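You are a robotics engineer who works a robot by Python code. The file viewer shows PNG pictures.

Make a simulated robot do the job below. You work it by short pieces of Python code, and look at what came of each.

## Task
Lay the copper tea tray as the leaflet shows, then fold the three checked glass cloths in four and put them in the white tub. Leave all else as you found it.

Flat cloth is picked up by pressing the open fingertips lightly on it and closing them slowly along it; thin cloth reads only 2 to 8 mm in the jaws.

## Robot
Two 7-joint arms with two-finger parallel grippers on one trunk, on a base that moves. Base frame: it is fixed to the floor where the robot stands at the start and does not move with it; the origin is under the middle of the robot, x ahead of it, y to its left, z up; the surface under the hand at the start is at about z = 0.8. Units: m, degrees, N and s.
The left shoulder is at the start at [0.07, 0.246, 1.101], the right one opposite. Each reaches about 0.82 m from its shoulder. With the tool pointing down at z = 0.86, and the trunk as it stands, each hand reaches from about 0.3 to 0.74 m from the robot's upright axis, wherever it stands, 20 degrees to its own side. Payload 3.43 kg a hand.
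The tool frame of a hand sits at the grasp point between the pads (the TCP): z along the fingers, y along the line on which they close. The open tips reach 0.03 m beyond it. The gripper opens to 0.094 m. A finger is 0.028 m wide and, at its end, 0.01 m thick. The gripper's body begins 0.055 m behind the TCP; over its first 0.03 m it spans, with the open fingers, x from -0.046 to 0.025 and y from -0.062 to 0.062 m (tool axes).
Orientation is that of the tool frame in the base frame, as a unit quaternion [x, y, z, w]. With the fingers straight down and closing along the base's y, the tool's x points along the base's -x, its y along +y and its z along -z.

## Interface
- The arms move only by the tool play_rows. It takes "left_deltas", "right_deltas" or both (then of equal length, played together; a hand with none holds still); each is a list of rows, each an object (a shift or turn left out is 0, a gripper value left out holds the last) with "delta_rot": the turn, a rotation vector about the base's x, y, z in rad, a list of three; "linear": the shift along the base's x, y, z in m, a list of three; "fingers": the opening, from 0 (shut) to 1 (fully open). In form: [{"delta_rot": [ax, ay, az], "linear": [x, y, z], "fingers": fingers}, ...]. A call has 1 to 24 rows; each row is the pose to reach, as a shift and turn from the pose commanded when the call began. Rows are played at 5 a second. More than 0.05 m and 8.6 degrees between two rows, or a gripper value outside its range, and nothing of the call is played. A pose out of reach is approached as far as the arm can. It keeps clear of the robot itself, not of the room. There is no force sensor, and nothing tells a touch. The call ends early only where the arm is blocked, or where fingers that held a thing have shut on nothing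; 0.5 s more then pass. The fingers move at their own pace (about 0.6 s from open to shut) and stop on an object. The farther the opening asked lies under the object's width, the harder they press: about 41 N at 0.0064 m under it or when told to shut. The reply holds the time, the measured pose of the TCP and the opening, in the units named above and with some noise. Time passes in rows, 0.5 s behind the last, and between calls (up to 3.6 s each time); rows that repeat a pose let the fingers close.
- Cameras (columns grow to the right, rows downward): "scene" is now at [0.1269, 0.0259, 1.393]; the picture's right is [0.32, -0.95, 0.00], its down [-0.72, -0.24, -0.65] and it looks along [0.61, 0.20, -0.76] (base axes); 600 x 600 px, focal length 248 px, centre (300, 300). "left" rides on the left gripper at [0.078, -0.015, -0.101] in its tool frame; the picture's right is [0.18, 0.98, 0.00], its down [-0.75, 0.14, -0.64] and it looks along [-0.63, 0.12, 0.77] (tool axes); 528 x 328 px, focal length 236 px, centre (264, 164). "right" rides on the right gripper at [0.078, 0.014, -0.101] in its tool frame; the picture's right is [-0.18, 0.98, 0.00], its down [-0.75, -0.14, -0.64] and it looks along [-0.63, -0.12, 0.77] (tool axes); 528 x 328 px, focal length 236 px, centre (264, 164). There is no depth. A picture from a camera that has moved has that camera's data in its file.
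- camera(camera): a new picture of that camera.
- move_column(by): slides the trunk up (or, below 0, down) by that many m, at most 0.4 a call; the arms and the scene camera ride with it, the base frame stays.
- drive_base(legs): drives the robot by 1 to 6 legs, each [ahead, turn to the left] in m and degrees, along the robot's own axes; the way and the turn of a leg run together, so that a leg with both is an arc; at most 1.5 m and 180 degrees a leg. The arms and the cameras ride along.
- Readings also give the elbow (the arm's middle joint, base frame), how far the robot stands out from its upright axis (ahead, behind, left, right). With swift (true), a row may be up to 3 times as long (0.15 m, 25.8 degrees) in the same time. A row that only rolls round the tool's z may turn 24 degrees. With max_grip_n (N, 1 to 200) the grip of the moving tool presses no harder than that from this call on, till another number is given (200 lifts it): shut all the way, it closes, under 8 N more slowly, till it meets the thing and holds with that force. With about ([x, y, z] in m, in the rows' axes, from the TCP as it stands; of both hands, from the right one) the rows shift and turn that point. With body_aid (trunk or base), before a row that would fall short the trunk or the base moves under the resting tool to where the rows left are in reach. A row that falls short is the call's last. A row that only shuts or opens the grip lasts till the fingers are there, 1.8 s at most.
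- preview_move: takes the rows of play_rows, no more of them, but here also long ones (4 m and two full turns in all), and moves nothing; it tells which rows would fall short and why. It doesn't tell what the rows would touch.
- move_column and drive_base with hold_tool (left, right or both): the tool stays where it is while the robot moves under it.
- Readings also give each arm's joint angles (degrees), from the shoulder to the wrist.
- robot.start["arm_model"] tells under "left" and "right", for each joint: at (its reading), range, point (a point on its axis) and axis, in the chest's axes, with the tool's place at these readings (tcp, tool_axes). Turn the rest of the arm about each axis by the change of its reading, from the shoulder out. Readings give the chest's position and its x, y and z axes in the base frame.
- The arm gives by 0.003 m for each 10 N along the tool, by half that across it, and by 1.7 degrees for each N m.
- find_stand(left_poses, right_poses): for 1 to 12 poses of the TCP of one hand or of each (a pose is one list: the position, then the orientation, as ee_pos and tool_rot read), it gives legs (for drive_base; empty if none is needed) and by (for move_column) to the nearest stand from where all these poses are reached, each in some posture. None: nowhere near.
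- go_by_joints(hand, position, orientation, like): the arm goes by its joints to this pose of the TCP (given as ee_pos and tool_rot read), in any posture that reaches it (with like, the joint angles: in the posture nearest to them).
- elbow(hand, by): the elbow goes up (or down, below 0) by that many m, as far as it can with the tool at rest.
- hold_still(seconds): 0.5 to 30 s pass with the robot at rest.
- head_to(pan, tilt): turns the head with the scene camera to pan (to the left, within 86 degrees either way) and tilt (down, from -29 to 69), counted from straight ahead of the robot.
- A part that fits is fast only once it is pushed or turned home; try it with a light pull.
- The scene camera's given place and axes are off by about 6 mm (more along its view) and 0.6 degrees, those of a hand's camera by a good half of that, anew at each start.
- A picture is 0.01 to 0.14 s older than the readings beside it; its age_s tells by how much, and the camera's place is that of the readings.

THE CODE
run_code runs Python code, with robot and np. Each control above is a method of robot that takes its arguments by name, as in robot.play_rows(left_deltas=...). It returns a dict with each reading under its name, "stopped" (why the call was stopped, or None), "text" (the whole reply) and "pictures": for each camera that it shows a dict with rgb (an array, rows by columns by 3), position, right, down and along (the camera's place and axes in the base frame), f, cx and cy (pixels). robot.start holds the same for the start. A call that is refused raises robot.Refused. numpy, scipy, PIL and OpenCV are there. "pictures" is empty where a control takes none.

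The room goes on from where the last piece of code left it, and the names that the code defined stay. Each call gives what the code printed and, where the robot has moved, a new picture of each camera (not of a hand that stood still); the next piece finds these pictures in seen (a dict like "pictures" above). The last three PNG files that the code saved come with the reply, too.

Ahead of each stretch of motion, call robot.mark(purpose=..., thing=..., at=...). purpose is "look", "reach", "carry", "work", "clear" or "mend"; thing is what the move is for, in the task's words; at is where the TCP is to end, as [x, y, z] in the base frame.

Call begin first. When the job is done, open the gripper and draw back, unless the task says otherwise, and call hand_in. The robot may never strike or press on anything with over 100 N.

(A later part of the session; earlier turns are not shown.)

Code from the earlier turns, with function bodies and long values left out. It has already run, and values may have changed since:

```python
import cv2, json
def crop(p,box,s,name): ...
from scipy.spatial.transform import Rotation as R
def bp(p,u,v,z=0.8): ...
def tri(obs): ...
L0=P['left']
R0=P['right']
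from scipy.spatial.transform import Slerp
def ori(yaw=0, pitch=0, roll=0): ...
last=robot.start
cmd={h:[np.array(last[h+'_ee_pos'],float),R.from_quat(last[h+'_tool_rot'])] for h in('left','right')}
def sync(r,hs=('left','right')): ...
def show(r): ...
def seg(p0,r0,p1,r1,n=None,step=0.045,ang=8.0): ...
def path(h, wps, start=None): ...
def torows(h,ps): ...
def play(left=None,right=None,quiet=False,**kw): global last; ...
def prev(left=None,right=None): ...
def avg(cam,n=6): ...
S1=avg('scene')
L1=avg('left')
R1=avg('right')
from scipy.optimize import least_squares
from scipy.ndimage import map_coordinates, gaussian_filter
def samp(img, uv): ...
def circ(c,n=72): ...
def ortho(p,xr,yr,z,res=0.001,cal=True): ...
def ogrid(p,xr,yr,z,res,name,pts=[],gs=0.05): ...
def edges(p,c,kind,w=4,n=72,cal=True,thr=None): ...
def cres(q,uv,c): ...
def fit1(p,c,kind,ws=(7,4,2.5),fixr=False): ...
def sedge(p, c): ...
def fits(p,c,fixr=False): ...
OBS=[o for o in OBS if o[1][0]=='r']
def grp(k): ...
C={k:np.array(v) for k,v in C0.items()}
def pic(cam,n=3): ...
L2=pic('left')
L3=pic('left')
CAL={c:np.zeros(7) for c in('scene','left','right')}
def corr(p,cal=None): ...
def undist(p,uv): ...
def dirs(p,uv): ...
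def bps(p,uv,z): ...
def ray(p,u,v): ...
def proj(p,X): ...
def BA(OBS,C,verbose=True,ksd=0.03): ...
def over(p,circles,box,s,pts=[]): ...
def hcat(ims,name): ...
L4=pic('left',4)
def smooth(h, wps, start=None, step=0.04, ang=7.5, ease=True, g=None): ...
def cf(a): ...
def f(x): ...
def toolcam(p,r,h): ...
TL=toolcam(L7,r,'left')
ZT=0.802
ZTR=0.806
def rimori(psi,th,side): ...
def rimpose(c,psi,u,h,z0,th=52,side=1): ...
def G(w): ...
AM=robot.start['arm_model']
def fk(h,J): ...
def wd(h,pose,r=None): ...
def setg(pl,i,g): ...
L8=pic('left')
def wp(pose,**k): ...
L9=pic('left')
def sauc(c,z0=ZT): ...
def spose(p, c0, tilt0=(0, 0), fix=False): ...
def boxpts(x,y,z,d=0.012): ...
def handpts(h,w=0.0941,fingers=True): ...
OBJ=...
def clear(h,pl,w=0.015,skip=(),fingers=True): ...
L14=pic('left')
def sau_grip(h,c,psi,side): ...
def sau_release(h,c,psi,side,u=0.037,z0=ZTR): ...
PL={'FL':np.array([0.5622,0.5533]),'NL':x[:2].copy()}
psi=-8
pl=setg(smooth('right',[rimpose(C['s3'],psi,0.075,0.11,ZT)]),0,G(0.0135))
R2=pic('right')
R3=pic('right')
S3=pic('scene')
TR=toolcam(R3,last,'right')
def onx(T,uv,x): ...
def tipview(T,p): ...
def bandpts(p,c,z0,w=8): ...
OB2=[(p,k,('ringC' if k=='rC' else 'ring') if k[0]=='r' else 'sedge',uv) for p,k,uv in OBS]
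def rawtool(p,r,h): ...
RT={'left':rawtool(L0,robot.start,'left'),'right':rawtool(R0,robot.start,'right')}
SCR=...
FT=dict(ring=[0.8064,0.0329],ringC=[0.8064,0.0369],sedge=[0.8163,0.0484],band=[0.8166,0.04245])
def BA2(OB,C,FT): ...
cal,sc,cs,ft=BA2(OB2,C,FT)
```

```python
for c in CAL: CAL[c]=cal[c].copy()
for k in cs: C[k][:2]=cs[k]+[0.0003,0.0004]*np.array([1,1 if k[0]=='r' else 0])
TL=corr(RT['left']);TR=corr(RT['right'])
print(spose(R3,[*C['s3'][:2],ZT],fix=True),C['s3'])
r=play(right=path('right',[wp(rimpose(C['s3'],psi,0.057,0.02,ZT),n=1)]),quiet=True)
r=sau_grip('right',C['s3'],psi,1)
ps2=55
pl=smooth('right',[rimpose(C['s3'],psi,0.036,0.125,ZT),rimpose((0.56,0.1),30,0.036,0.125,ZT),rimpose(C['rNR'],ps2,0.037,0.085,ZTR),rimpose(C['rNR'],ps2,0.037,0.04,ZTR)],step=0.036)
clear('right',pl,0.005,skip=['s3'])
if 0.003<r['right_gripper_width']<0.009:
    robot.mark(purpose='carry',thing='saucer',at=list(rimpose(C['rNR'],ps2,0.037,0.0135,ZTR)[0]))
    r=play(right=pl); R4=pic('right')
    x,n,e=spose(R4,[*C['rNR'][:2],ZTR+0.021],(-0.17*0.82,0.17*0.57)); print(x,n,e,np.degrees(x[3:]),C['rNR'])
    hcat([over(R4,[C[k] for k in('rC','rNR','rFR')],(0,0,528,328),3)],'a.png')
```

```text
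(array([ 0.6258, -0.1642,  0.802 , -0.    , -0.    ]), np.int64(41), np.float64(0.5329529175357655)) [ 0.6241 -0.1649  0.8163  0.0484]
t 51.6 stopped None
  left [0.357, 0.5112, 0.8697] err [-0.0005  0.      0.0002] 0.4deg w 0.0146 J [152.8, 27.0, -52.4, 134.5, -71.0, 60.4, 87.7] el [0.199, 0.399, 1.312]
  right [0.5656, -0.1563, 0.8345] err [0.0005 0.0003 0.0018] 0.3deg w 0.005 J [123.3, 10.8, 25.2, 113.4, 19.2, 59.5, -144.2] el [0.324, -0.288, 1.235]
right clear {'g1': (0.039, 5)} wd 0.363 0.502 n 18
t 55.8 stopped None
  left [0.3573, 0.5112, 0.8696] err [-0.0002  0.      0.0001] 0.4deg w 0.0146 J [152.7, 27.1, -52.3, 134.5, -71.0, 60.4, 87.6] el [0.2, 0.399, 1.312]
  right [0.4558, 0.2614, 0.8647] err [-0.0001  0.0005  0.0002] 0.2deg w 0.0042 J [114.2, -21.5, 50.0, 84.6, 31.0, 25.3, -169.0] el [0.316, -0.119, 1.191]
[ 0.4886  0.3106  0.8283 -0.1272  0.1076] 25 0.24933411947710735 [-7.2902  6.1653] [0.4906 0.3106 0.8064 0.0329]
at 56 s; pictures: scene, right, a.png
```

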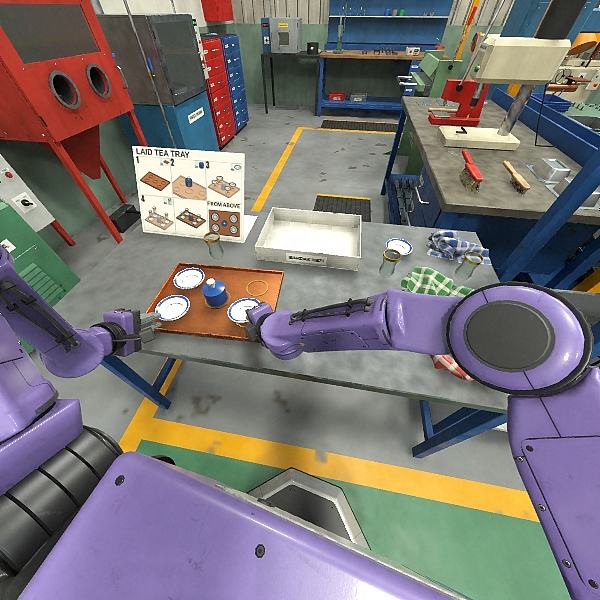

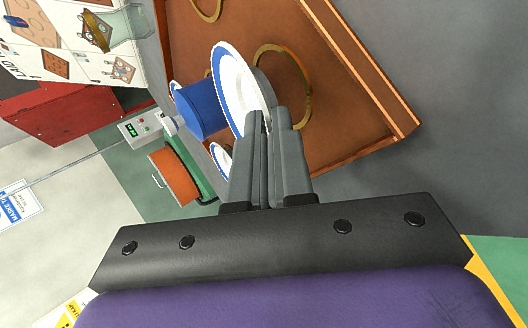

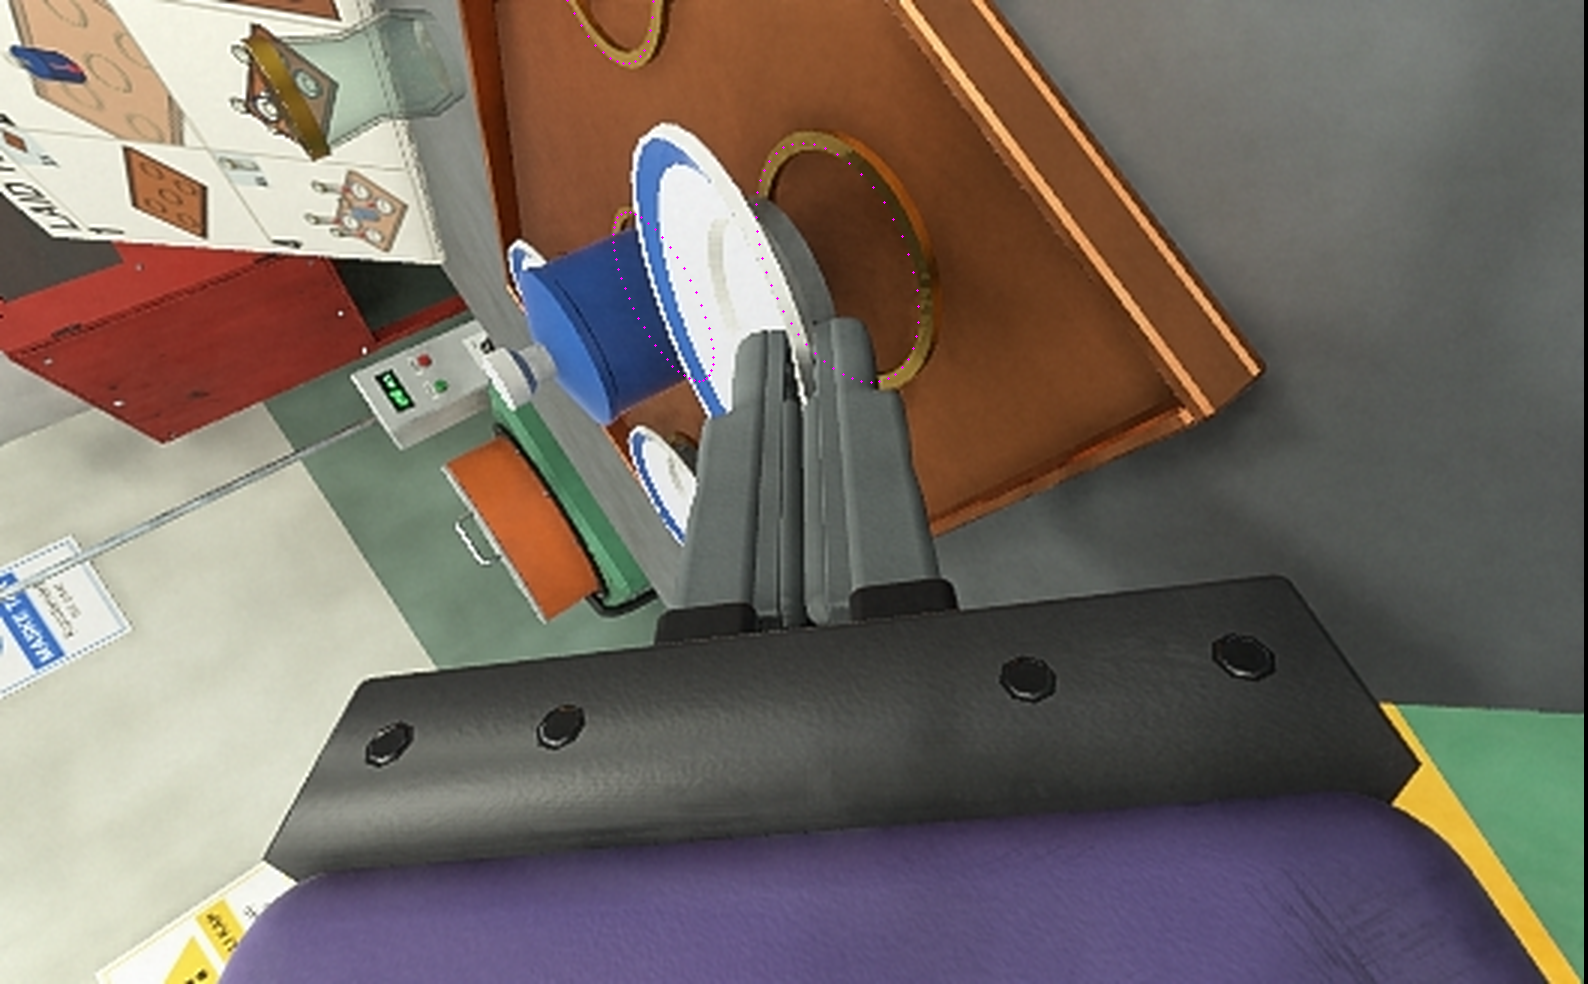

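```python
r=sau_release('right',C['rNR'],ps2,1)
R5=pic('right'); x,n,e=spose(R5,[*C['rNR'][:2],ZTR],fix=True); print(x,n,e,C['rNR']); PL['NR']=x[:2].copy(); OBJ['s3']=(x[0],x[1],0.048,0.823)
GL=dict(g1=[0.602,-0.046],g2=[0.816,-0.048],g3=[0.90,-0.297],g4=[0.725,0.56])
def gfit(obs,c,ws=(6,4,3),free=True):
    c=np.array(c,float)
    for w in ws:
        E=[(corr(p),edges(p,c,'gold',w*s,thr=25)) for p,s in obs]; E=[(q,uv) for q,uv in E if len(uv)>6]
        if free: c=least_squares(lambda x:np.concatenate([cres(q,uv,x) for q,uv in E]),c,loss='cauchy',f_scale=0.7,x_scale=1e-3).x
        else: c[:2]=least_squares(lambda x:np.concatenate([cres(q,uv,np.r_[x,c[2:]]) for q,uv in E]),c[:2],loss='cauchy',f_scale=0.7,x_scale=1e-3).x
    return c,[len(uv) for q,uv in E]
print(gfit([(S1,1),(L0,1.3),(L3,1.3),(R2,1)],[0.816,-0.048,0.877,0.026]))
print(gfit([(S1,1),(R1,1.3)],[0.602,-0.046,0.877,0.026]))
print(gfit([(S1,1),(L2,1.3),(L1,2),(R4,2)],[0.725,0.56,0.877,0.026]))
for k in GL: print(k,gfit([(S3,1)],[*GL[k],0.877,0.026],free=False))
hcat([over(L3,[(0.816,-0.048,0.877,0.026),(0.816,-0.048,0.802,0.02)],(0,140,110,240),6),over(R5,[(0.725,0.56,0.877,0.026),(0.725,0.56,0.802,0.02)],(60,0,190,90),6)],'a.png')
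```

```text
t 59.1 stopped None
  left [0.3575, 0.5111, 0.8695] err [ 0.     -0.0001  0.    ] 0.4deg w 0.0146 J [152.6, 27.2, -52.3, 134.4, -70.9, 60.5, 87.5] el [0.2, 0.4, 1.312]
  right [0.4401, 0.2381, 0.8695] err [0.0003 0.0001 0.    ] 0.3deg w 0.0146 J [117.7, -18.3, 50.2, 93.0, 22.9, 28.5, -161.3] el [0.316, -0.134, 1.209]
[ 0.4891  0.3096  0.806   0.     -0.    ] 51 0.32773681357959245 [0.4906 0.3106 0.8064 0.0329]
(array([ 0.8172, -0.0498,  0.8791,  0.0257]), [45, 59, 30, 25])
(array([ 0.6015, -0.0462,  0.8745,  0.0263]), [66, 23])
(array([0.7217, 0.5494, 0.8742, 0.0278]), [30, 24, 12, 53])
g1 (array([ 0.5998, -0.0457,  0.877 ,  0.026 ]), [60])
g2 (array([ 0.8194, -0.0495,  0.877 ,  0.026 ]), [49])
g3 (array([ 0.8873, -0.2934,  0.877 ,  0.026 ]), [57])
g4 (array([0.716 , 0.5468, 0.877 , 0.026 ]), [31])
at 59 s; pictures: scene, right, a.png
```

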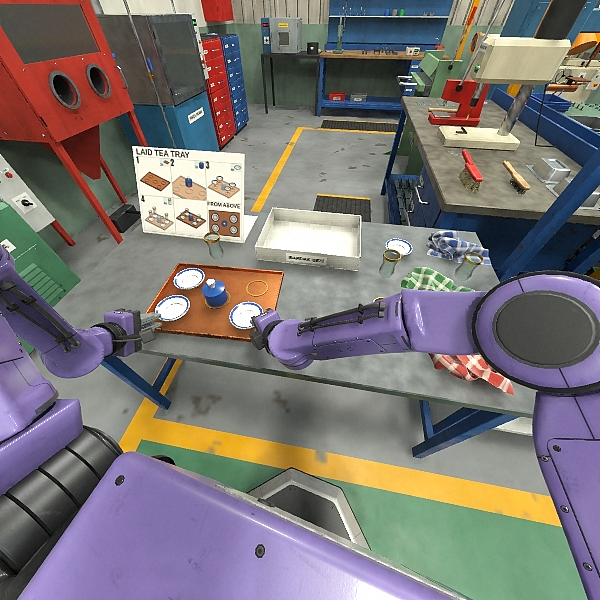

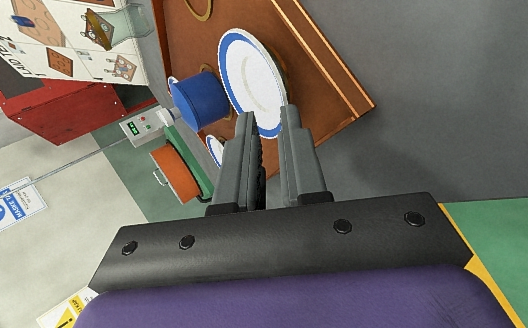

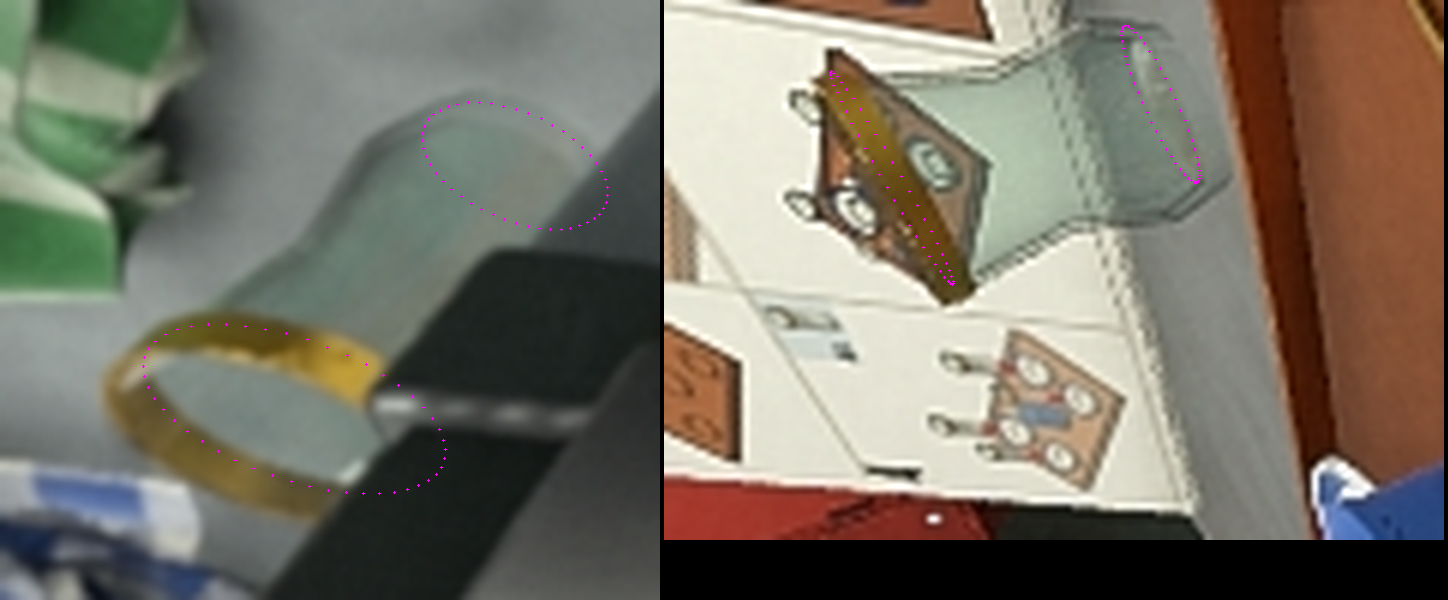

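```python
GL=dict(g1=np.array([0.6005,-0.046]),g2=np.array([0.8185,-0.0497]),g3=np.array([0.8875,-0.2934]),g4=np.array([0.718,0.5475]))
for k in GL: OBJ[k]=(*GL[k],0.029,0.882)
DX=0.16
og2=ori(-22,33); tg=og2.apply([0,0,1])
pre=np.r_[GL['g2'],0.864]-0.11*tg
plL=smooth('left',[(cmd['left'][0]+[0.0,0,0.04],cmd['left'][1]),([0.47,0.45,0.99],R.from_euler('z',0,degrees=True)*Slerp([0,1],R.concatenate([cmd['left'][1],og2]))(0.4)),([0.56,0.22,0.99],Slerp([0,1],R.concatenate([cmd['left'][1],og2]))(0.75)),(pre-[DX,0,0],og2)])
plL=setg(plL,3,1.0)
wait=rimpose((0.80-DX,-0.27),0,0.06,0.17,ZT)
plR=smooth('right',[(cmd['right'][0]+[0,-0.01,0.07],cmd['right'][1]),rimpose((0.58,0.0),25,0.06,0.16,ZT),wait])
clear('left',plL,0.094); clear('right',plR); print(pre,wait[0])
r=prev(left=plL,right=plR)
```

```text
left clear {} wd 0.289 0.496 n 21
right clear {} wd 0.32 0.465 n 16
[ 0.763  -0.0273  0.9563] [ 0.5564 -0.27    0.9905]
left hand would fall short: row 18, 19, 20, 21 (row 18: the arm would meet the robot's body; short by 0.034 m and 4.0 degrees; another posture of the arm reaches the last pose; with body_aid the robot looks for a place from which the rows are in reach)
at 59 s; pictures: scene
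```

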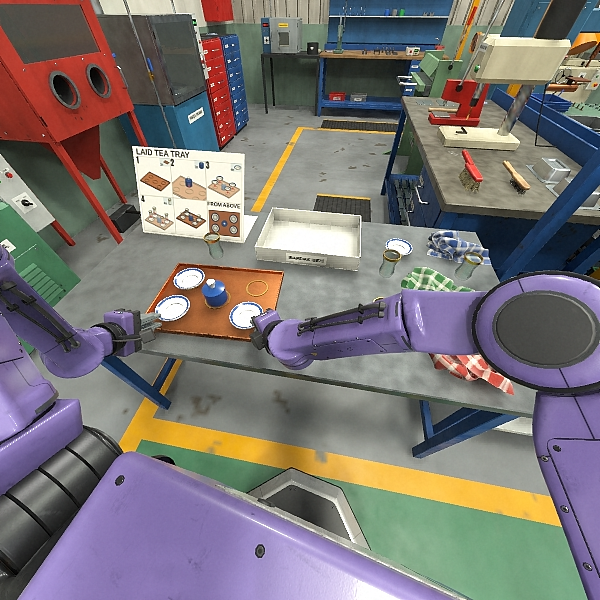

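```python
sl=Slerp([0,1],R.concatenate([cmd['left'][1],og2]))
plL=smooth('left',[(cmd['left'][0]+[0.0,0,0.04],cmd['left'][1]),([0.47,0.45,0.99],sl(0.45)),([0.55,0.2,0.99],sl(1.0))])
plL=setg(plL,3,1.0)
clear('left',plL,0.094)
r=prev(left=plL,right=plR)
if 'every row' in r['text']:
    robot.mark(purpose='reach',thing='tea glass in front of the far saucer',at=[*GL['g2'],0.864])
    r=play(left=plL,right=plR)
    S4=pic('scene')
```

```text
left clear {} wd 0.289 0.387 n 18
every row is in reach
t 63.2 stopped None
  left [0.5497, 0.1998, 0.9902] err [-0.0003 -0.0002  0.0002] 0.4deg w 0.0941 J [160.0, -13.5, -5.5, 115.1, -123.2, 31.1, 98.7] el [0.194, 0.181, 1.356]
  right [0.556, -0.2705, 0.9904] err [-0.0004 -0.0005 -0.0001] 0.3deg w 0.0146 J [161.2, 22.4, 3.8, 126.3, 25.1, 24.4, -145.5] el [0.184, -0.355, 1.345]
at 63 s; pictures: scene, right, left
```

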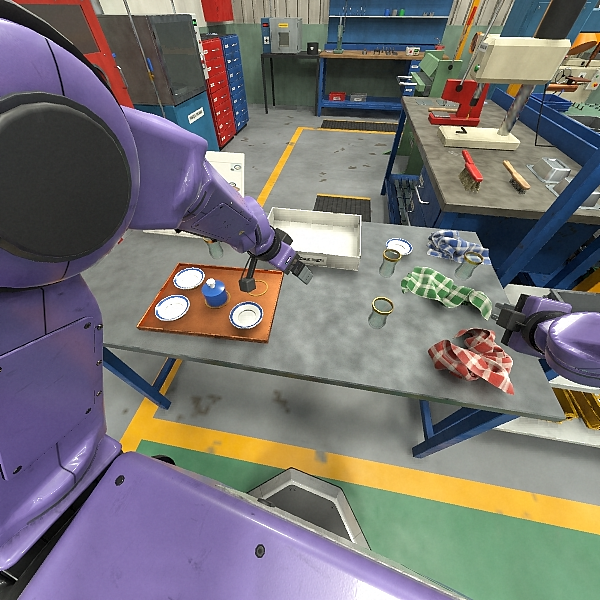

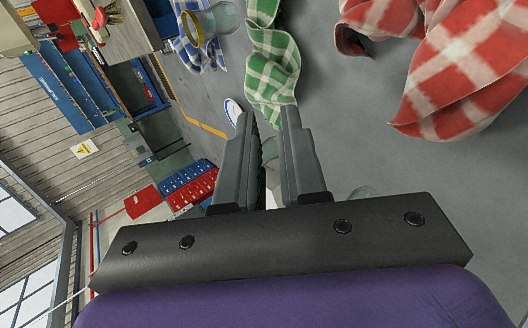

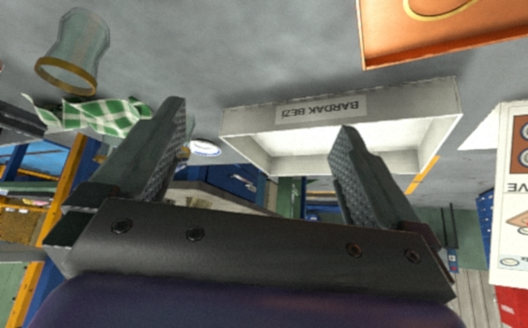

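```python
R6=pic('right'); L17=pic('left')
r=robot.drive_base(legs=[[0.16,0]]); last=r; print(r['text']); sync(r)
S5=pic('scene')
for k in('FL','NL','NR'): print(k,PL[k],spose(S5,[*PL[k],ZTR],fix=True)[0][:2])
for k in GL: print(k,GL[k],gfit([(S5,1)],[*GL[k],0.877,0.026],free=False))
```

```text
time_s: 64.7
left_ee_pos: [0.7067, 0.2003, 0.9915]
left_tool_rot: [0.182, 0.941, -0.053, 0.28]
left_gripper_width: 0.0941
left_joint angles: [159.9, -13.4, -5.5, 115.0, -123.1, 31.2, 98.6]
left_elbow: [0.354, 0.182, 1.356]
right_ee_pos: [0.7134, -0.2696, 0.9922]
right_tool_rot: [-0.635, 0.636, -0.31, 0.311]
right_gripper_width: 0.0146
right_joint angles: [161.3, 22.0, 3.8, 126.3, 25.4, 24.2, -145.5]
right_elbow: [0.344, -0.353, 1.346]
trunk travel left (down, up): [-0.681, 0.159]
robot x, y, heading: [0.1572, 0.0002, 0.1]
stands out: [0.59, 0.27, 0.31, 0.42]
chest position: [0.1569, 0.0, 1.1004]
chest axes: [[1.0, 0.0013, 0.0025], [-0.0013, 1.0, 0.0], [-0.0025, 0.0, 1.0]]
head pan, tilt: [18.5, 49.8]
FL [0.5622 0.5533] [0.5622 0.5539]
NL [0.4434 0.5266] [0.443  0.5279]
NR [0.4891 0.3096] [0.489  0.3108]
g1 [ 0.6005 -0.046 ] (array([ 0.5984, -0.0459,  0.877 ,  0.026 ]), [72])
g2 [ 0.8185 -0.0497] (array([ 0.8191, -0.0488,  0.877 ,  0.026 ]), [72])
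g3 [ 0.8875 -0.2934] (array([ 0.8877, -0.2937,  0.877 ,  0.026 ]), [72])
g4 [0.718  0.5475] (array([0.7138, 0.548 , 0.877 , 0.026 ]), [32])
at 65 s; pictures: scene, right, left
```

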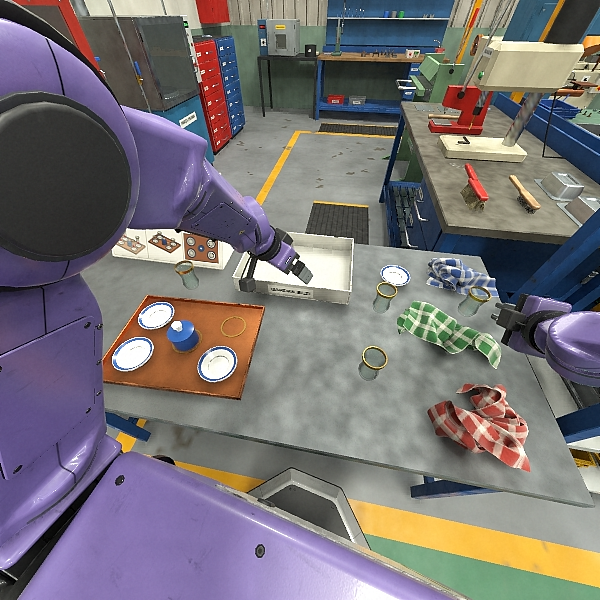

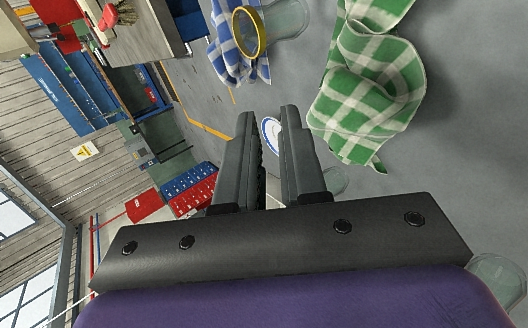

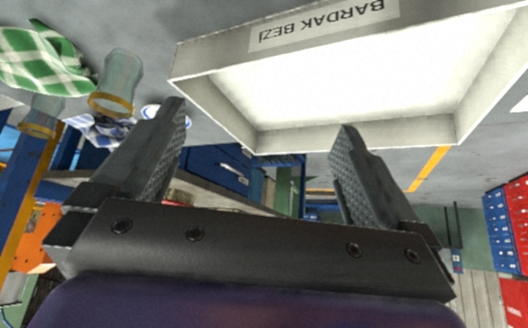

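```python
for h in cmd: cmd[h][0][2]-=0.0013
gp=np.r_[GL['g2'],0.864]
plL=smooth('left',[(gp-0.10*tg,og2),(gp-0.06*tg,og2)])
r=prev(left=plL+smooth('left',[(gp,og2)],start=plL[-1][:2])); clear('left',plL,0.094)
```

```text
left hand would fall short: row 5, 6, 7, 8, 9, 10, 11 (row 5: the arm would meet the robot's body; short by 0.037 m and 0.0 degrees; another posture of the arm reaches the last pose; with body_aid the robot looks for a place from which the rows are in reach)
left clear {'g2': (0.022, 7)} wd 0.395 0.527 n 8
at 65 s; pictures: scene
```

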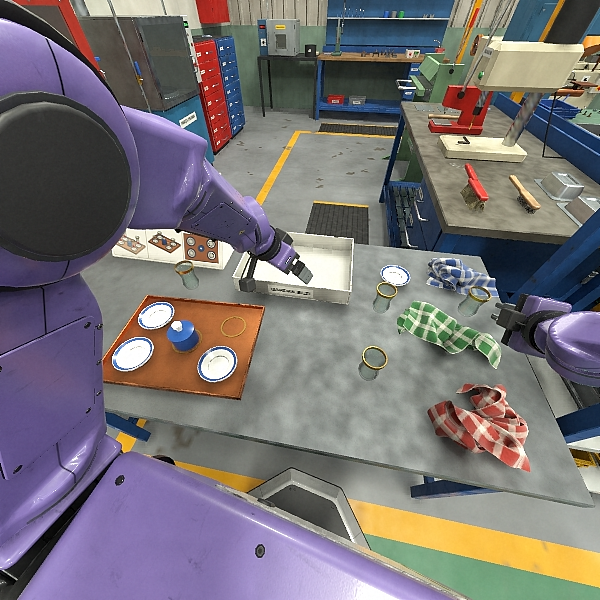

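```python
def base_of(r=None):
    r=r or last; return np.array(r['chest position']),np.array(r['chest axes']).T
def fkw(h,J):
    ch,A=base_of(); p,M,pts=fk(h,J); return ch+A@p,A@M,[ch+A@x for x in pts]
def ik(h,pose,J0,extra=None,w=1e-5):
    lo,hi=np.array(AM[h]['range']).T; J0=np.clip(np.array(J0,float),lo+2.1,hi-2.1)
    def f(J):
        p,M,pts=fkw(h,J); e=np.r_[p-pose[0],0.2*R.from_matrix(M@pose[1].as_matrix().T).as_rotvec(),w*(J-J0)]
        return np.r_[e,extra(J,pts)] if extra else e
    s=least_squares(f,J0,bounds=(lo+2,hi-2),x_scale=50); return s.x,np.linalg.norm(f(s.x)[:6])
def jpath(h,J0,J1,n=11):
    for t in np.linspace(0,1,n):
        p,M,pts=fkw(h,np.array(J0)*(1-t)+np.array(J1)*t); print('  ',p,'dir',M[:,2],'el',pts[3])
pre=(gp-0.12*tg,og2)
Jn=np.array(last['left_joint angles'])
for ey in(0.24,0.28,0.32):
    for J0 in (Jn,[130,10,30,80,0,-40,40]):
        J,e=ik('left',pre,J0,lambda J,pts:[0.3*(pts[3][1]-ey)]); print(ey,J.round(0),e,fkw('left',J)[2][3])
```

```text
0.24 [ 145.  -20.   18.   90. -162.   20.  159.] 0.017640786317565632 [0.4029 0.14   1.3064]
0.24 [130.   3.  44.  87. -58. -40.  61.] 6.646107270533197e-06 [0.4623 0.24   1.2711]
0.28 [ 145.  -17.   19.   91. -162.   18.  158.] 0.02332096299511453 [0.4071 0.1513 1.3083]
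0.28 [119.  12.  58.  87. -72. -54.  69.] 7.804587338310611e-06 [0.486  0.2799 1.2281]
0.32 [ 144.  -15.   20.   92. -162.   16.  156.] 0.029150300810342356 [0.4113 0.1632 1.3097]
0.32 [ 93.  19.  90.  87. -89. -81.  74.] 0.0007614488892834622 [0.5091 0.3136 1.1174]
at 65 s; pictures: none, as the robot has not moved
```

```python
J,e=ik('left',pre,[125,7,50,87,-65,-47,65],lambda J,pts:[0.3*(pts[3][1]-0.27)]); print(J,e,pre[0]); jpath('left',Jn,J)
```

```text
[122.4215   9.3426  53.6668  87.0334 -68.7074 -49.7027  67.327 ] 7.258691519510257e-07 [ 0.7579 -0.0252  0.9646]
   [0.7066 0.2002 0.9916] dir [ 0.5075 -0.2006 -0.8379] el [0.3506 0.182  1.3561]
   [0.7249 0.1647 0.9765] dir [ 0.5397 -0.225  -0.8113] el [0.3678 0.1903 1.3489]
   [0.739  0.1296 0.9647] dir [ 0.5693 -0.246  -0.7845] el [0.3843 0.1986 1.3406]
   [0.7493 0.0962 0.9562] dir [ 0.595  -0.2607 -0.7603] el [0.3999 0.207  1.3312]
   [0.7564 0.0657 0.951 ] dir [ 0.6151 -0.2672 -0.7418] el [0.4145 0.2155 1.3207]
   [0.7609 0.0391 0.9487] dir [ 0.6277 -0.2651 -0.7319] el [0.4282 0.2241 1.3093]
   [0.7632 0.0169 0.9488] dir [ 0.6307 -0.2556 -0.7327] el [0.4408 0.2329 1.2971]
   [ 0.7638 -0.0006  0.9508] dir [ 0.6218 -0.2413 -0.7451] el [0.4524 0.2419 1.2842]
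   [ 0.7629 -0.0133  0.9544] dir [ 0.5987 -0.2254 -0.7686] el [0.4627 0.251  1.2706]
   [ 0.7608 -0.0215  0.959 ] dir [ 0.5599 -0.2118 -0.801 ] el [0.4719 0.2604 1.2564]
   [ 0.7579 -0.0252  0.9646] dir [ 0.505  -0.204  -0.8387] el [0.4799 0.27   1.2418]
at 65 s; pictures: none, as the robot has not moved
```

```python
def goj(h,pose,like):
    global last
    r=robot.go_by_joints(hand=h,position=[float(x) for x in pose[0]],orientation=[float(x) for x in pose[1].as_quat()],like=[float(x) for x in like]); last=r
    cmd[h]=[np.array(pose[0],float),pose[1]]; show(r)
    if r['stopped']: sync(r,[h])
    return r
robot.mark(purpose='reach',thing='tea glass in front of the far saucer',at=list(gp))
r=goj('left',pre,J)
L18=pic('left')
c,n=gfit([(L18,2),(S5,1),(S1,1)],[*GL['g2'],0.877,0.026]); print(c,n)
hcat([over(L18,[c,(*c[:2],0.802,0.02)],(130,0,400,200),5)],'a.png')
```

```text
t 67.3 stopped None
  left [0.7582, -0.0255, 0.9646] err [ 0.0003 -0.0003 -0.    ] 0.1deg w 0.0941 J [121.8, 10.2, 55.1, 87.7, -70.0, -51.1, 68.4] el [0.484, 0.274, 1.238]
  right [0.716, -0.2695, 0.9907] err [ 0.0026  0.0001 -0.0002] 0.2deg w 0.0146 J [161.4, 21.9, 3.8, 126.3, 25.5, 24.1, -145.5] el [0.344, -0.352, 1.346]
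[ 0.8152 -0.0482  0.8812  0.0254] [69, 72, 46]
at 67 s; pictures: scene, left, a.png
```

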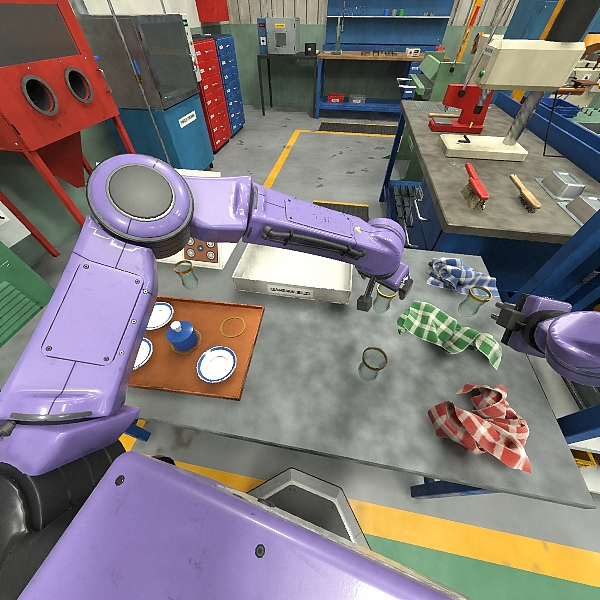

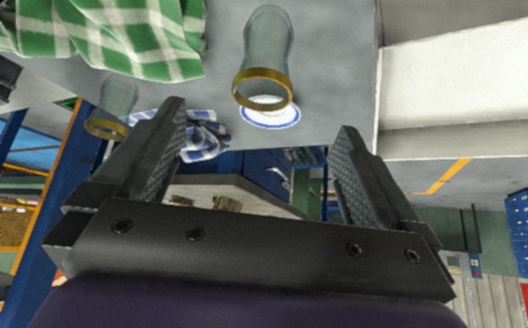

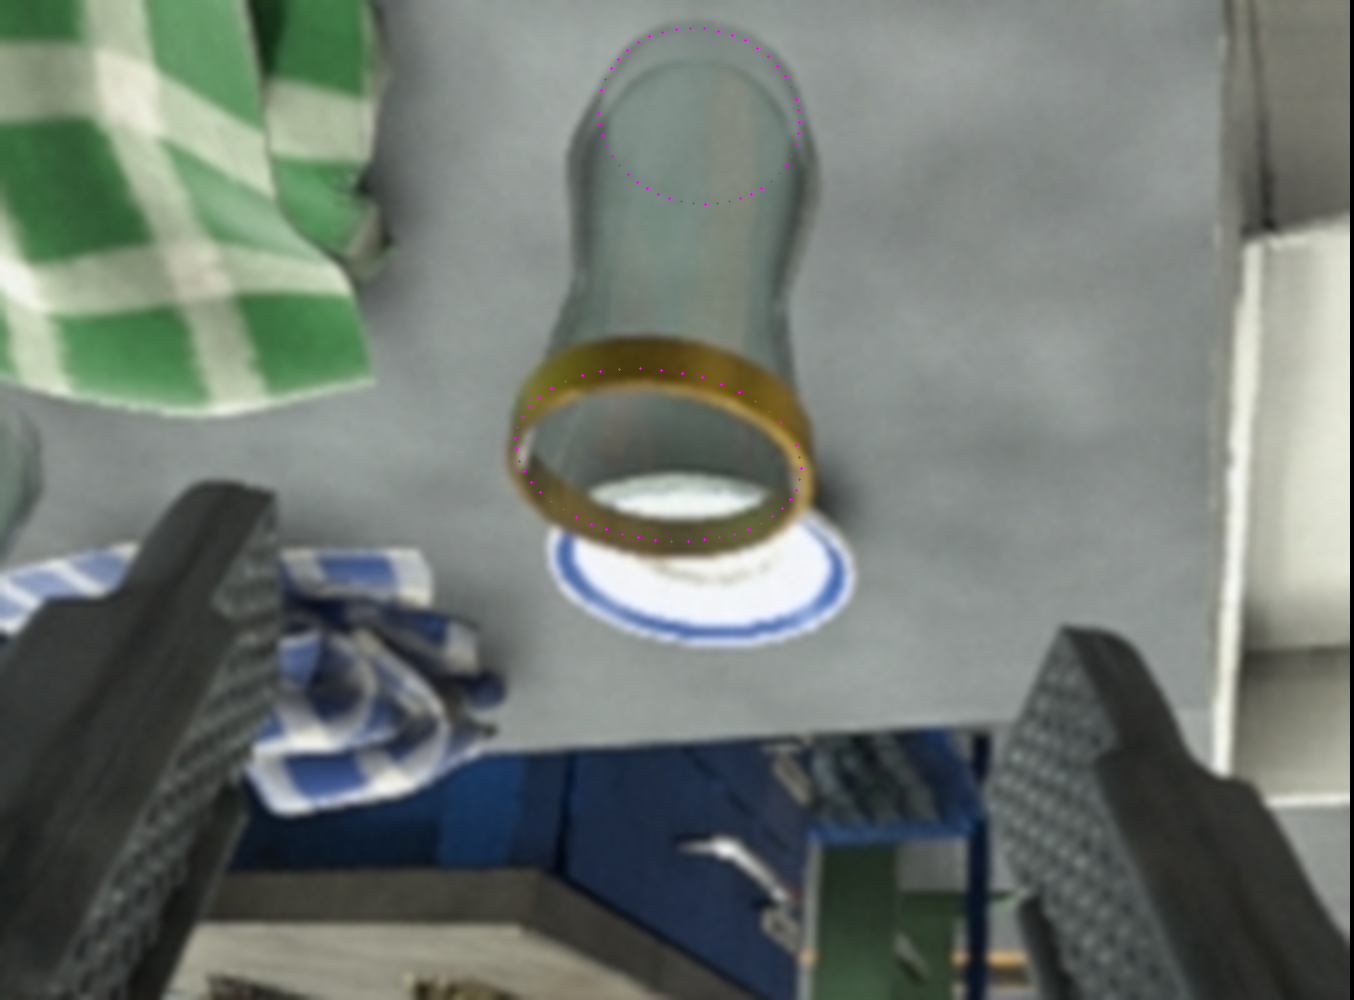

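```python
cmd['right'][0]=np.array(last['right_ee_pos'])+[0.0002,0,0]
GL['g2']=c[:2].copy()
for k in('g1','g3','g4'):
    GL[k]=gfit([(S5,1),(S3,1)],[*GL[k],0.881,0.0254],free=False)[0][:2]; print(k,GL[k])
for k in GL: OBJ[k]=(*GL[k],0.028,0.885)
ZG=0.874
gp=np.r_[GL['g2'],ZG]
r=play(left=setg(smooth('left',[(gp-0.05*tg,og2),(gp,og2)]),0,G(0.074)),max_grip_n=200)
r=play(left=path('left',[dict(g=0.3,n=1)]),max_grip_n=14)
L19=pic('left'); crop(L19,(130,0,400,230),4,'a.png')
```

```text
g1 [ 0.5961 -0.0453]
g3 [ 0.8824 -0.291 ]
g4 [0.7105 0.5433]
t 68.6 stopped None
  left [0.8157, -0.0484, 0.8747] err [ 0.0005 -0.0002  0.0007] 0.2deg w 0.0739 J [105.3, 0.2, 53.2, 65.6, -72.5, -45.8, 59.6] el [0.513, 0.224, 1.159]
  right [0.716, -0.2696, 0.9907] err [-0.0002 -0.0001  0.    ] 0.2deg w 0.0146 J [161.4, 21.9, 3.8, 126.3, 25.6, 24.1, -145.5] el [0.344, -0.352, 1.346]
t 70.4 stopped None
  left [0.8156, -0.0482, 0.8739] err [ 0.0004  0.     -0.0001] 0.2deg w 0.0538 J [105.4, 0.1, 53.0, 65.6, -72.5, -45.7, 59.6] el [0.513, 0.224, 1.159]
  right [0.716, -0.2695, 0.9906] err [-0.0002  0.     -0.0001] 0.2deg w 0.0146 J [161.4, 21.9, 3.8, 126.3, 25.5, 24.1, -145.5] el [0.344, -0.352, 1.346]
at 70 s; pictures: scene, left, a.png
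```

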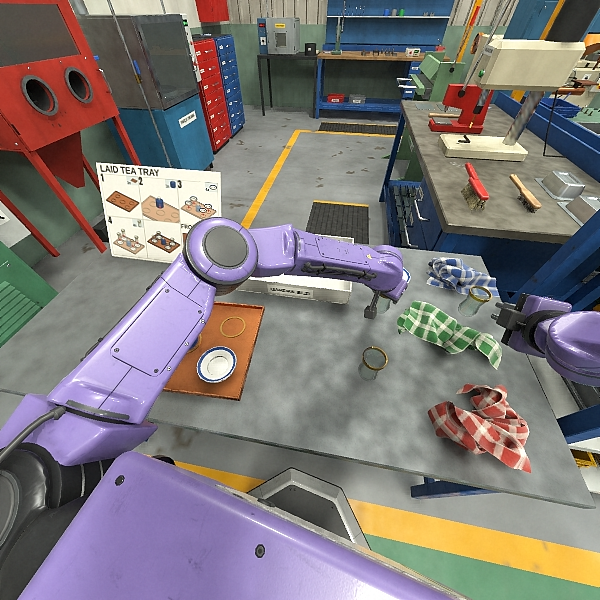

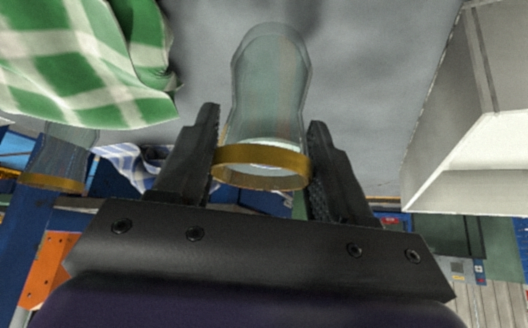

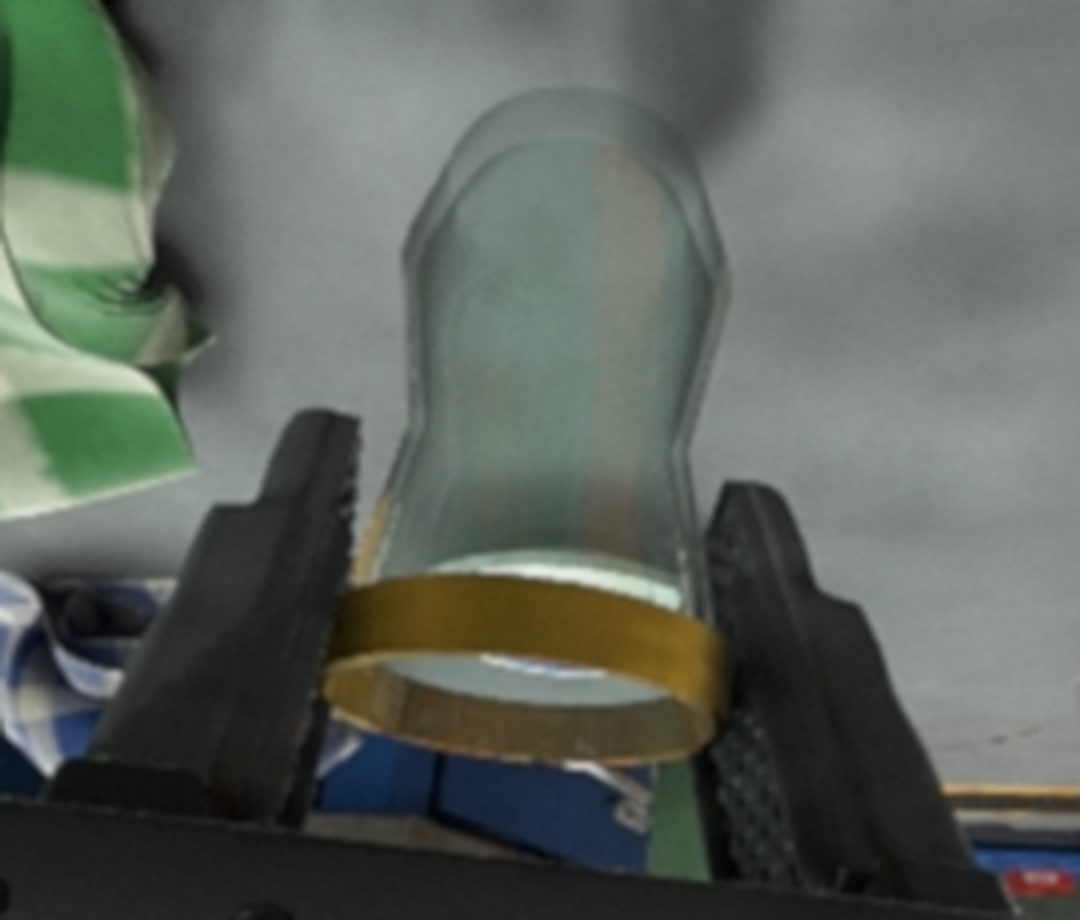

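```python
oFL=ori(25,33)
plL=smooth('left',[(gp+[0,0,0.115],og2),([0.68,0.30,0.995],ori(5,33)),([*PL['FL'],0.97],oFL)],step=0.04)
psi=-8
plR=[(cmd['right'][0],cmd['right'][1],None)]*8+smooth('right',[rimpose(C['s4'],psi,0.085,0.12,ZT),rimpose(C['s4'],psi,0.07,0.06,ZT)])
del OBJ['g2']
clear('left',plL,0.054); clear('right',plR)
r=prev(left=plL,right=plR)
if 'every row' in r['text']:
    robot.mark(purpose='carry',thing='tea glass, while the other hand goes to the saucer',at=[*PL['FL'],0.97])
    r=play(left=plL,right=plR); R7=pic('right'); L20=pic('left')
    x,n,e=spose(R7,[*C['s4'][:2],ZT],fix=True); print(x,n,e,C['s4'])
    hcat([over(R7,sauc(C['s4']),(0,0,528,328),3)],'a.png')
```

```text
left clear {} wd 0.333 0.554 n 21
right clear {} wd 0.337 0.539 n 17
every row is in reach
t 75.5 stopped None
  left [0.5625, 0.5535, 0.9695] err [ 0.0003  0.0002 -0.0005] 0.2deg w 0.0535 J [147.7, 122.8, 55.4, 121.9, -86.6, -108.5, 60.1] el [0.17, 0.503, 0.976]
  right [0.866, -0.0646, 0.8806] err [-0.0004  0.0001  0.0001] 0.3deg w 0.0146 J [119.4, -15.9, 15.4, 72.9, 73.0, 30.9, -163.4] el [0.484, -0.159, 1.211]
[ 0.9586 -0.077   0.802   0.     -0.    ] 61 0.2804790341300514 [ 0.9592 -0.0777  0.8163  0.0484]
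at 75 s; pictures: scene, right, left, a.png
```

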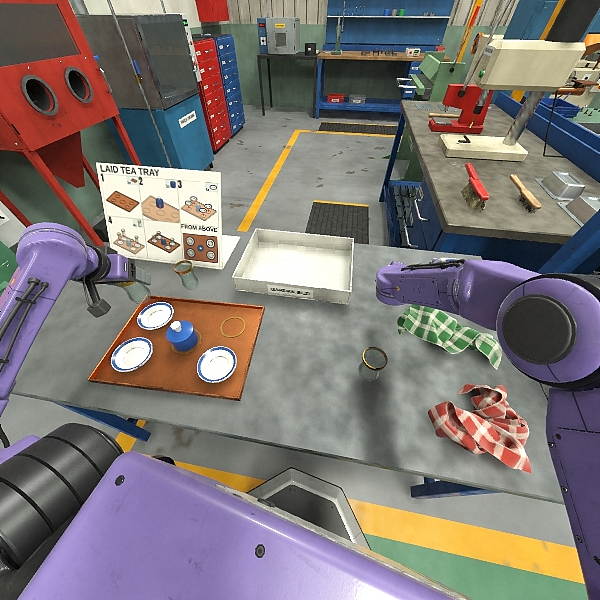

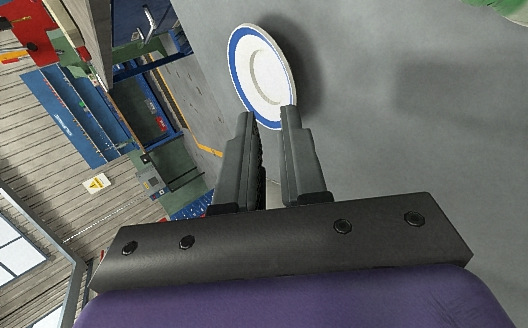

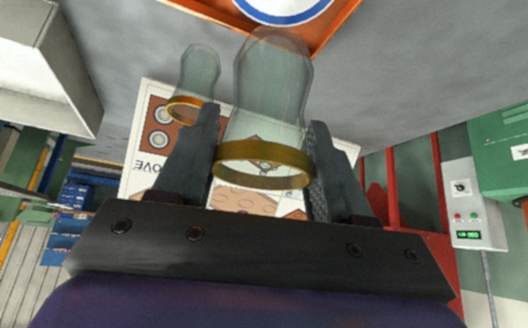

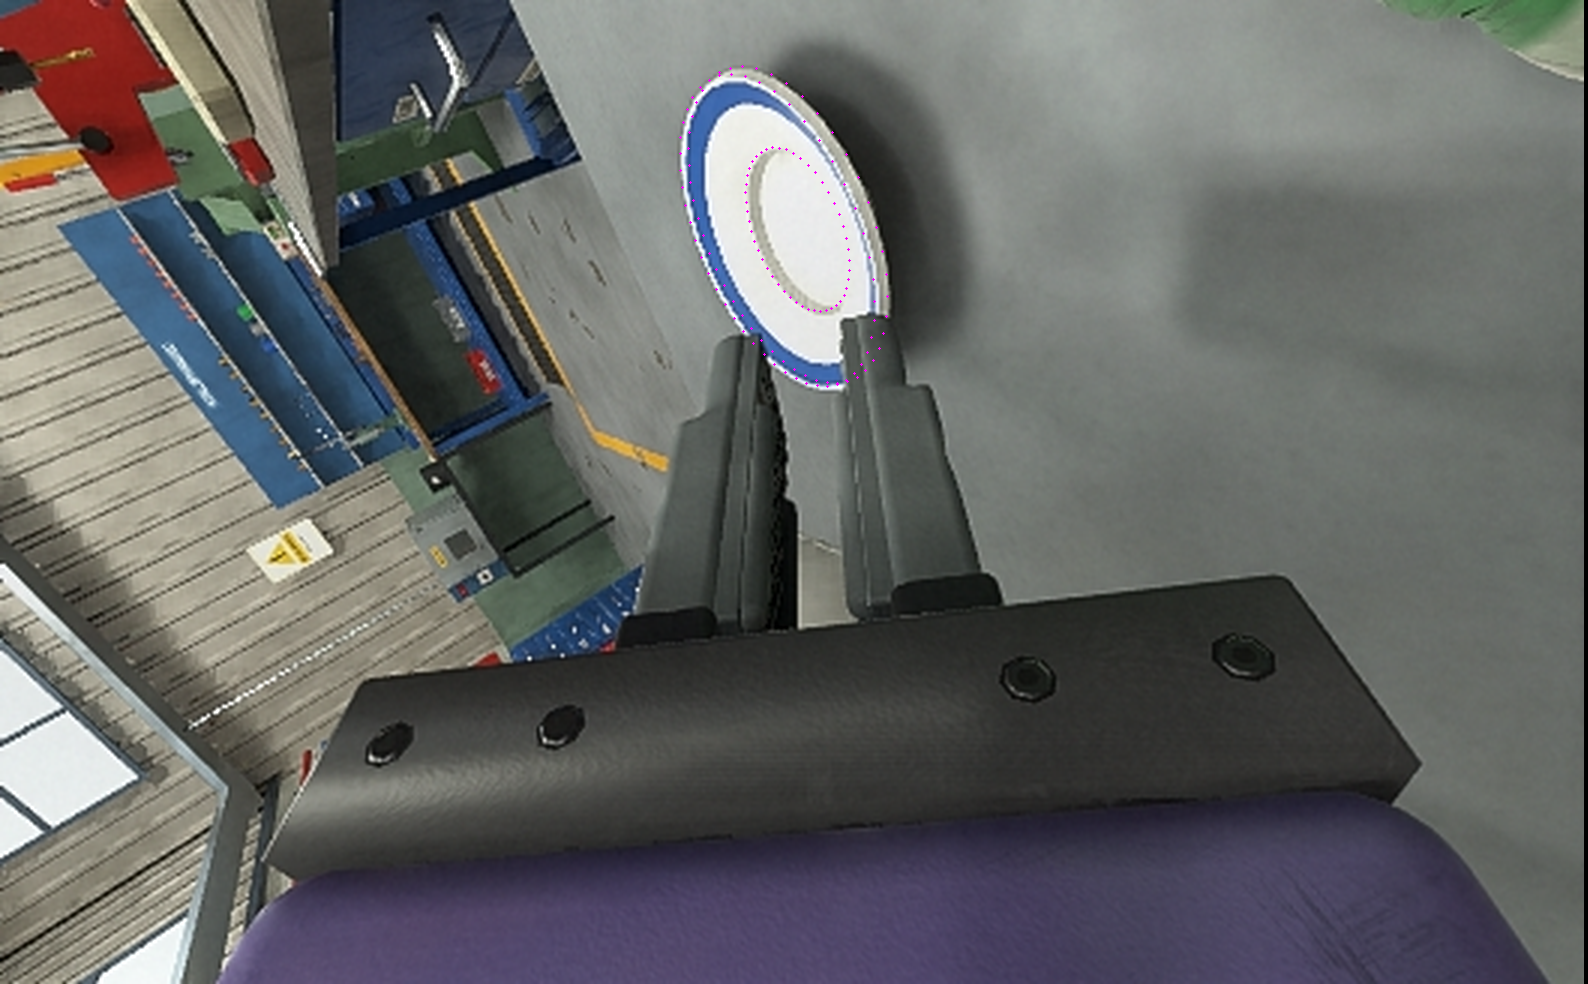

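```python
C['s4'][:2]=[0.959,-0.0772]
robot.mark(purpose='reach',thing='saucer',at=list(rimpose(C['s4'],psi,0.036,0.012,ZT)[0]))
r=play(right=path('right',[wp(rimpose(C['s4'],psi,0.064,0.03,ZT),n=1),wp(rimpose(C['s4'],psi,0.057,0.02,ZT),n=1)]),quiet=True)
r=sau_grip('right',C['s4'],psi,1)
ps2=62
pl=smooth('right',[rimpose(C['s4'],psi,0.04,0.125,ZT),rimpose((0.76,0.12),30,0.036,0.135,ZT),rimpose(C['rFR'],ps2,0.037,0.10,ZTR),rimpose(C['rFR'],ps2,0.037,0.04,ZTR)],step=0.036)
clear('right',pl+[(*rimpose(C['rFR'],ps2,0.037,0.0135,ZTR),None)],0.005,skip=['s4']); rr=prev(right=pl)
if 0.003<r['right_gripper_width']<0.009 and 'every row' in rr['text']:
    robot.mark(purpose='carry',thing='saucer',at=list(rimpose(C['rFR'],ps2,0.037,0.0135,ZTR)[0]))
    r=play(right=pl); R8=pic('right')
    x,n,e=spose(R8,[*C['rFR'][:2],ZTR+0.021],(-0.17*0.88,0.17*0.47)); print(x,n,e,np.degrees(x[3:]),C['rFR'])
    hcat([over(R8,[C[k] for k in('rC','rFR')],(0,0,528,328),3)],'a.png')
```

```text
t 78.3 stopped None
  left [0.562, 0.5534, 0.9701] err [-0.0002  0.0001  0.0001] 0.2deg w 0.0535 J [147.8, 122.8, 55.3, 121.9, -86.5, -108.7, 60.2] el [0.171, 0.503, 0.976]
  right [0.9001, -0.0687, 0.8348] err [0.0002 0.0002 0.0021] 0.3deg w 0.005 J [105.7, -15.5, 13.2, 56.7, 75.4, 30.4, -170.4] el [0.504, -0.162, 1.147]
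right clear {'s3': (0.026, 20)} wd 0.438 0.572 n 21
right hand would fall short: row 2, 3, 4, 5, 17, 18, 19, 20 (row 2: joint 7 at its end (1 is at the shoulder); short by 0.023 m and 0.0 degrees; another posture of the arm reaches the last pose; with body_aid the robot looks for a place from which the rows are in reach)
at 78 s; pictures: scene, right
```

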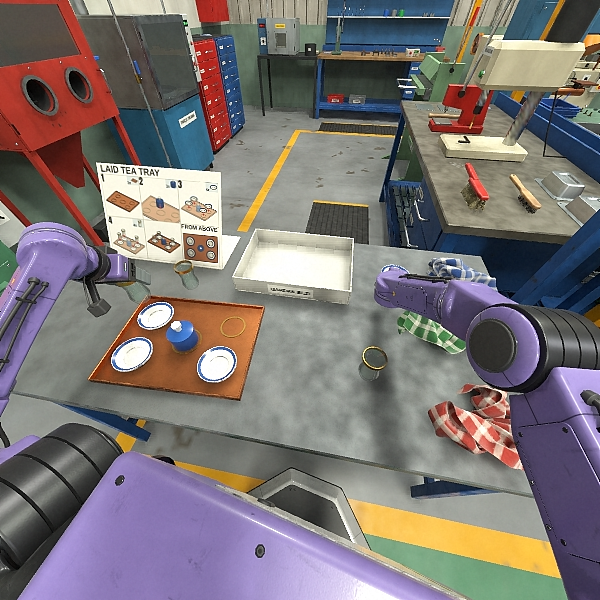

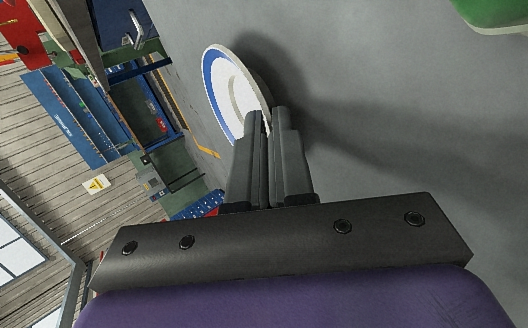

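```python
for ps2,mid,hh in((50,25,0.115),(45,25,0.115),(55,30,0.11),(62,35,0.105)):
    pl=smooth('right',[rimpose(C['s4'],psi,0.05,0.04,ZT),rimpose(C['s4'],psi+8,0.15,0.10,ZT),rimpose((0.70,0.10),mid,0.036,hh,ZT),rimpose(C['rFR'],ps2,0.037,0.075,ZTR),rimpose(C['rFR'],ps2,0.037,0.0135,ZTR)],step=0.036)
    print(ps2); clear('right',pl,0.005,skip=['s4']); rr=prev(right=pl)
Jn=last['right_joint angles']
for ey in(-0.12,-0.16,-0.2,-0.24,-0.28):
    J,e=ik('right',cmd['right'],Jn,lambda J,pts:[0.3*(pts[3][1]-ey)]); print(ey,J.round(0),e,fkw('right',J)[2][3])
```

```text
50
right clear {'g1': (0.032, 7), 's3': (0.005, 18)} wd 0.386 0.562 n 19
right hand would fall short: row 16, 17, 18, 19 (row 16: the arm would meet the robot's body; short by 0.019 m and 2.0 degrees; another posture of the arm reaches the last pose; with body_aid the robot looks for a place from which the rows are in reach)
45
right clear {'g1': (0.033, 7), 's3': (0.002, 19)} wd 0.387 0.563 n 20
right hand would fall short: row 16, 17, 18, 19, 20 (row 16: the arm would meet the robot's body; short by 0.01 m and 1.0 degrees; another posture of the arm reaches the last pose; with body_aid the robot looks for a place from which the rows are in reach)
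55
right clear {'g1': (0.03, 7), 's3': (0.014, 18)} wd 0.383 0.563 n 19
right hand would fall short: row 16, 17, 18, 19 (row 16: the arm would meet the robot's body; short by 0.022 m and 2.0 degrees; another posture of the arm reaches the last pose; with body_aid the robot looks for a place from which the rows are in reach)
62
right clear {'g1': (0.026, 8), 's3': (0.026, 18)} wd 0.382 0.563 n 19
right hand would fall short: row 16, 17 (row 16: the arm would meet the robot's body; short by 0.035 m and 4.0 degrees; another posture of the arm reaches the last pose; with body_aid the robot looks for a place from which the rows are in reach)
-0.12 [ 106.  -21.    4.   56.   87.   25. -169.] 0.0002242752994804027 [ 0.496  -0.1399  1.1469]
-0.16 [ 106.  -16.   12.   56.   77.   30. -170.] 0.0006787745591600026 [ 0.503  -0.1593  1.1464]
-0.2 [ 104.   -9.   23.   58.   61.   36. -170.] 0.005122446133847836 [ 0.5112 -0.1883  1.1425]
-0.24 [ 103.   -4.   30.   60.   51.   40. -170.] 0.010138653046552168 [ 0.5153 -0.2091  1.1375]
-0.28 [ 101.   -1.   35.   62.   44.   42. -170.] 0.015100265212319353 [ 0.5176 -0.2257  1.1325]
at 78 s; pictures: scene
```

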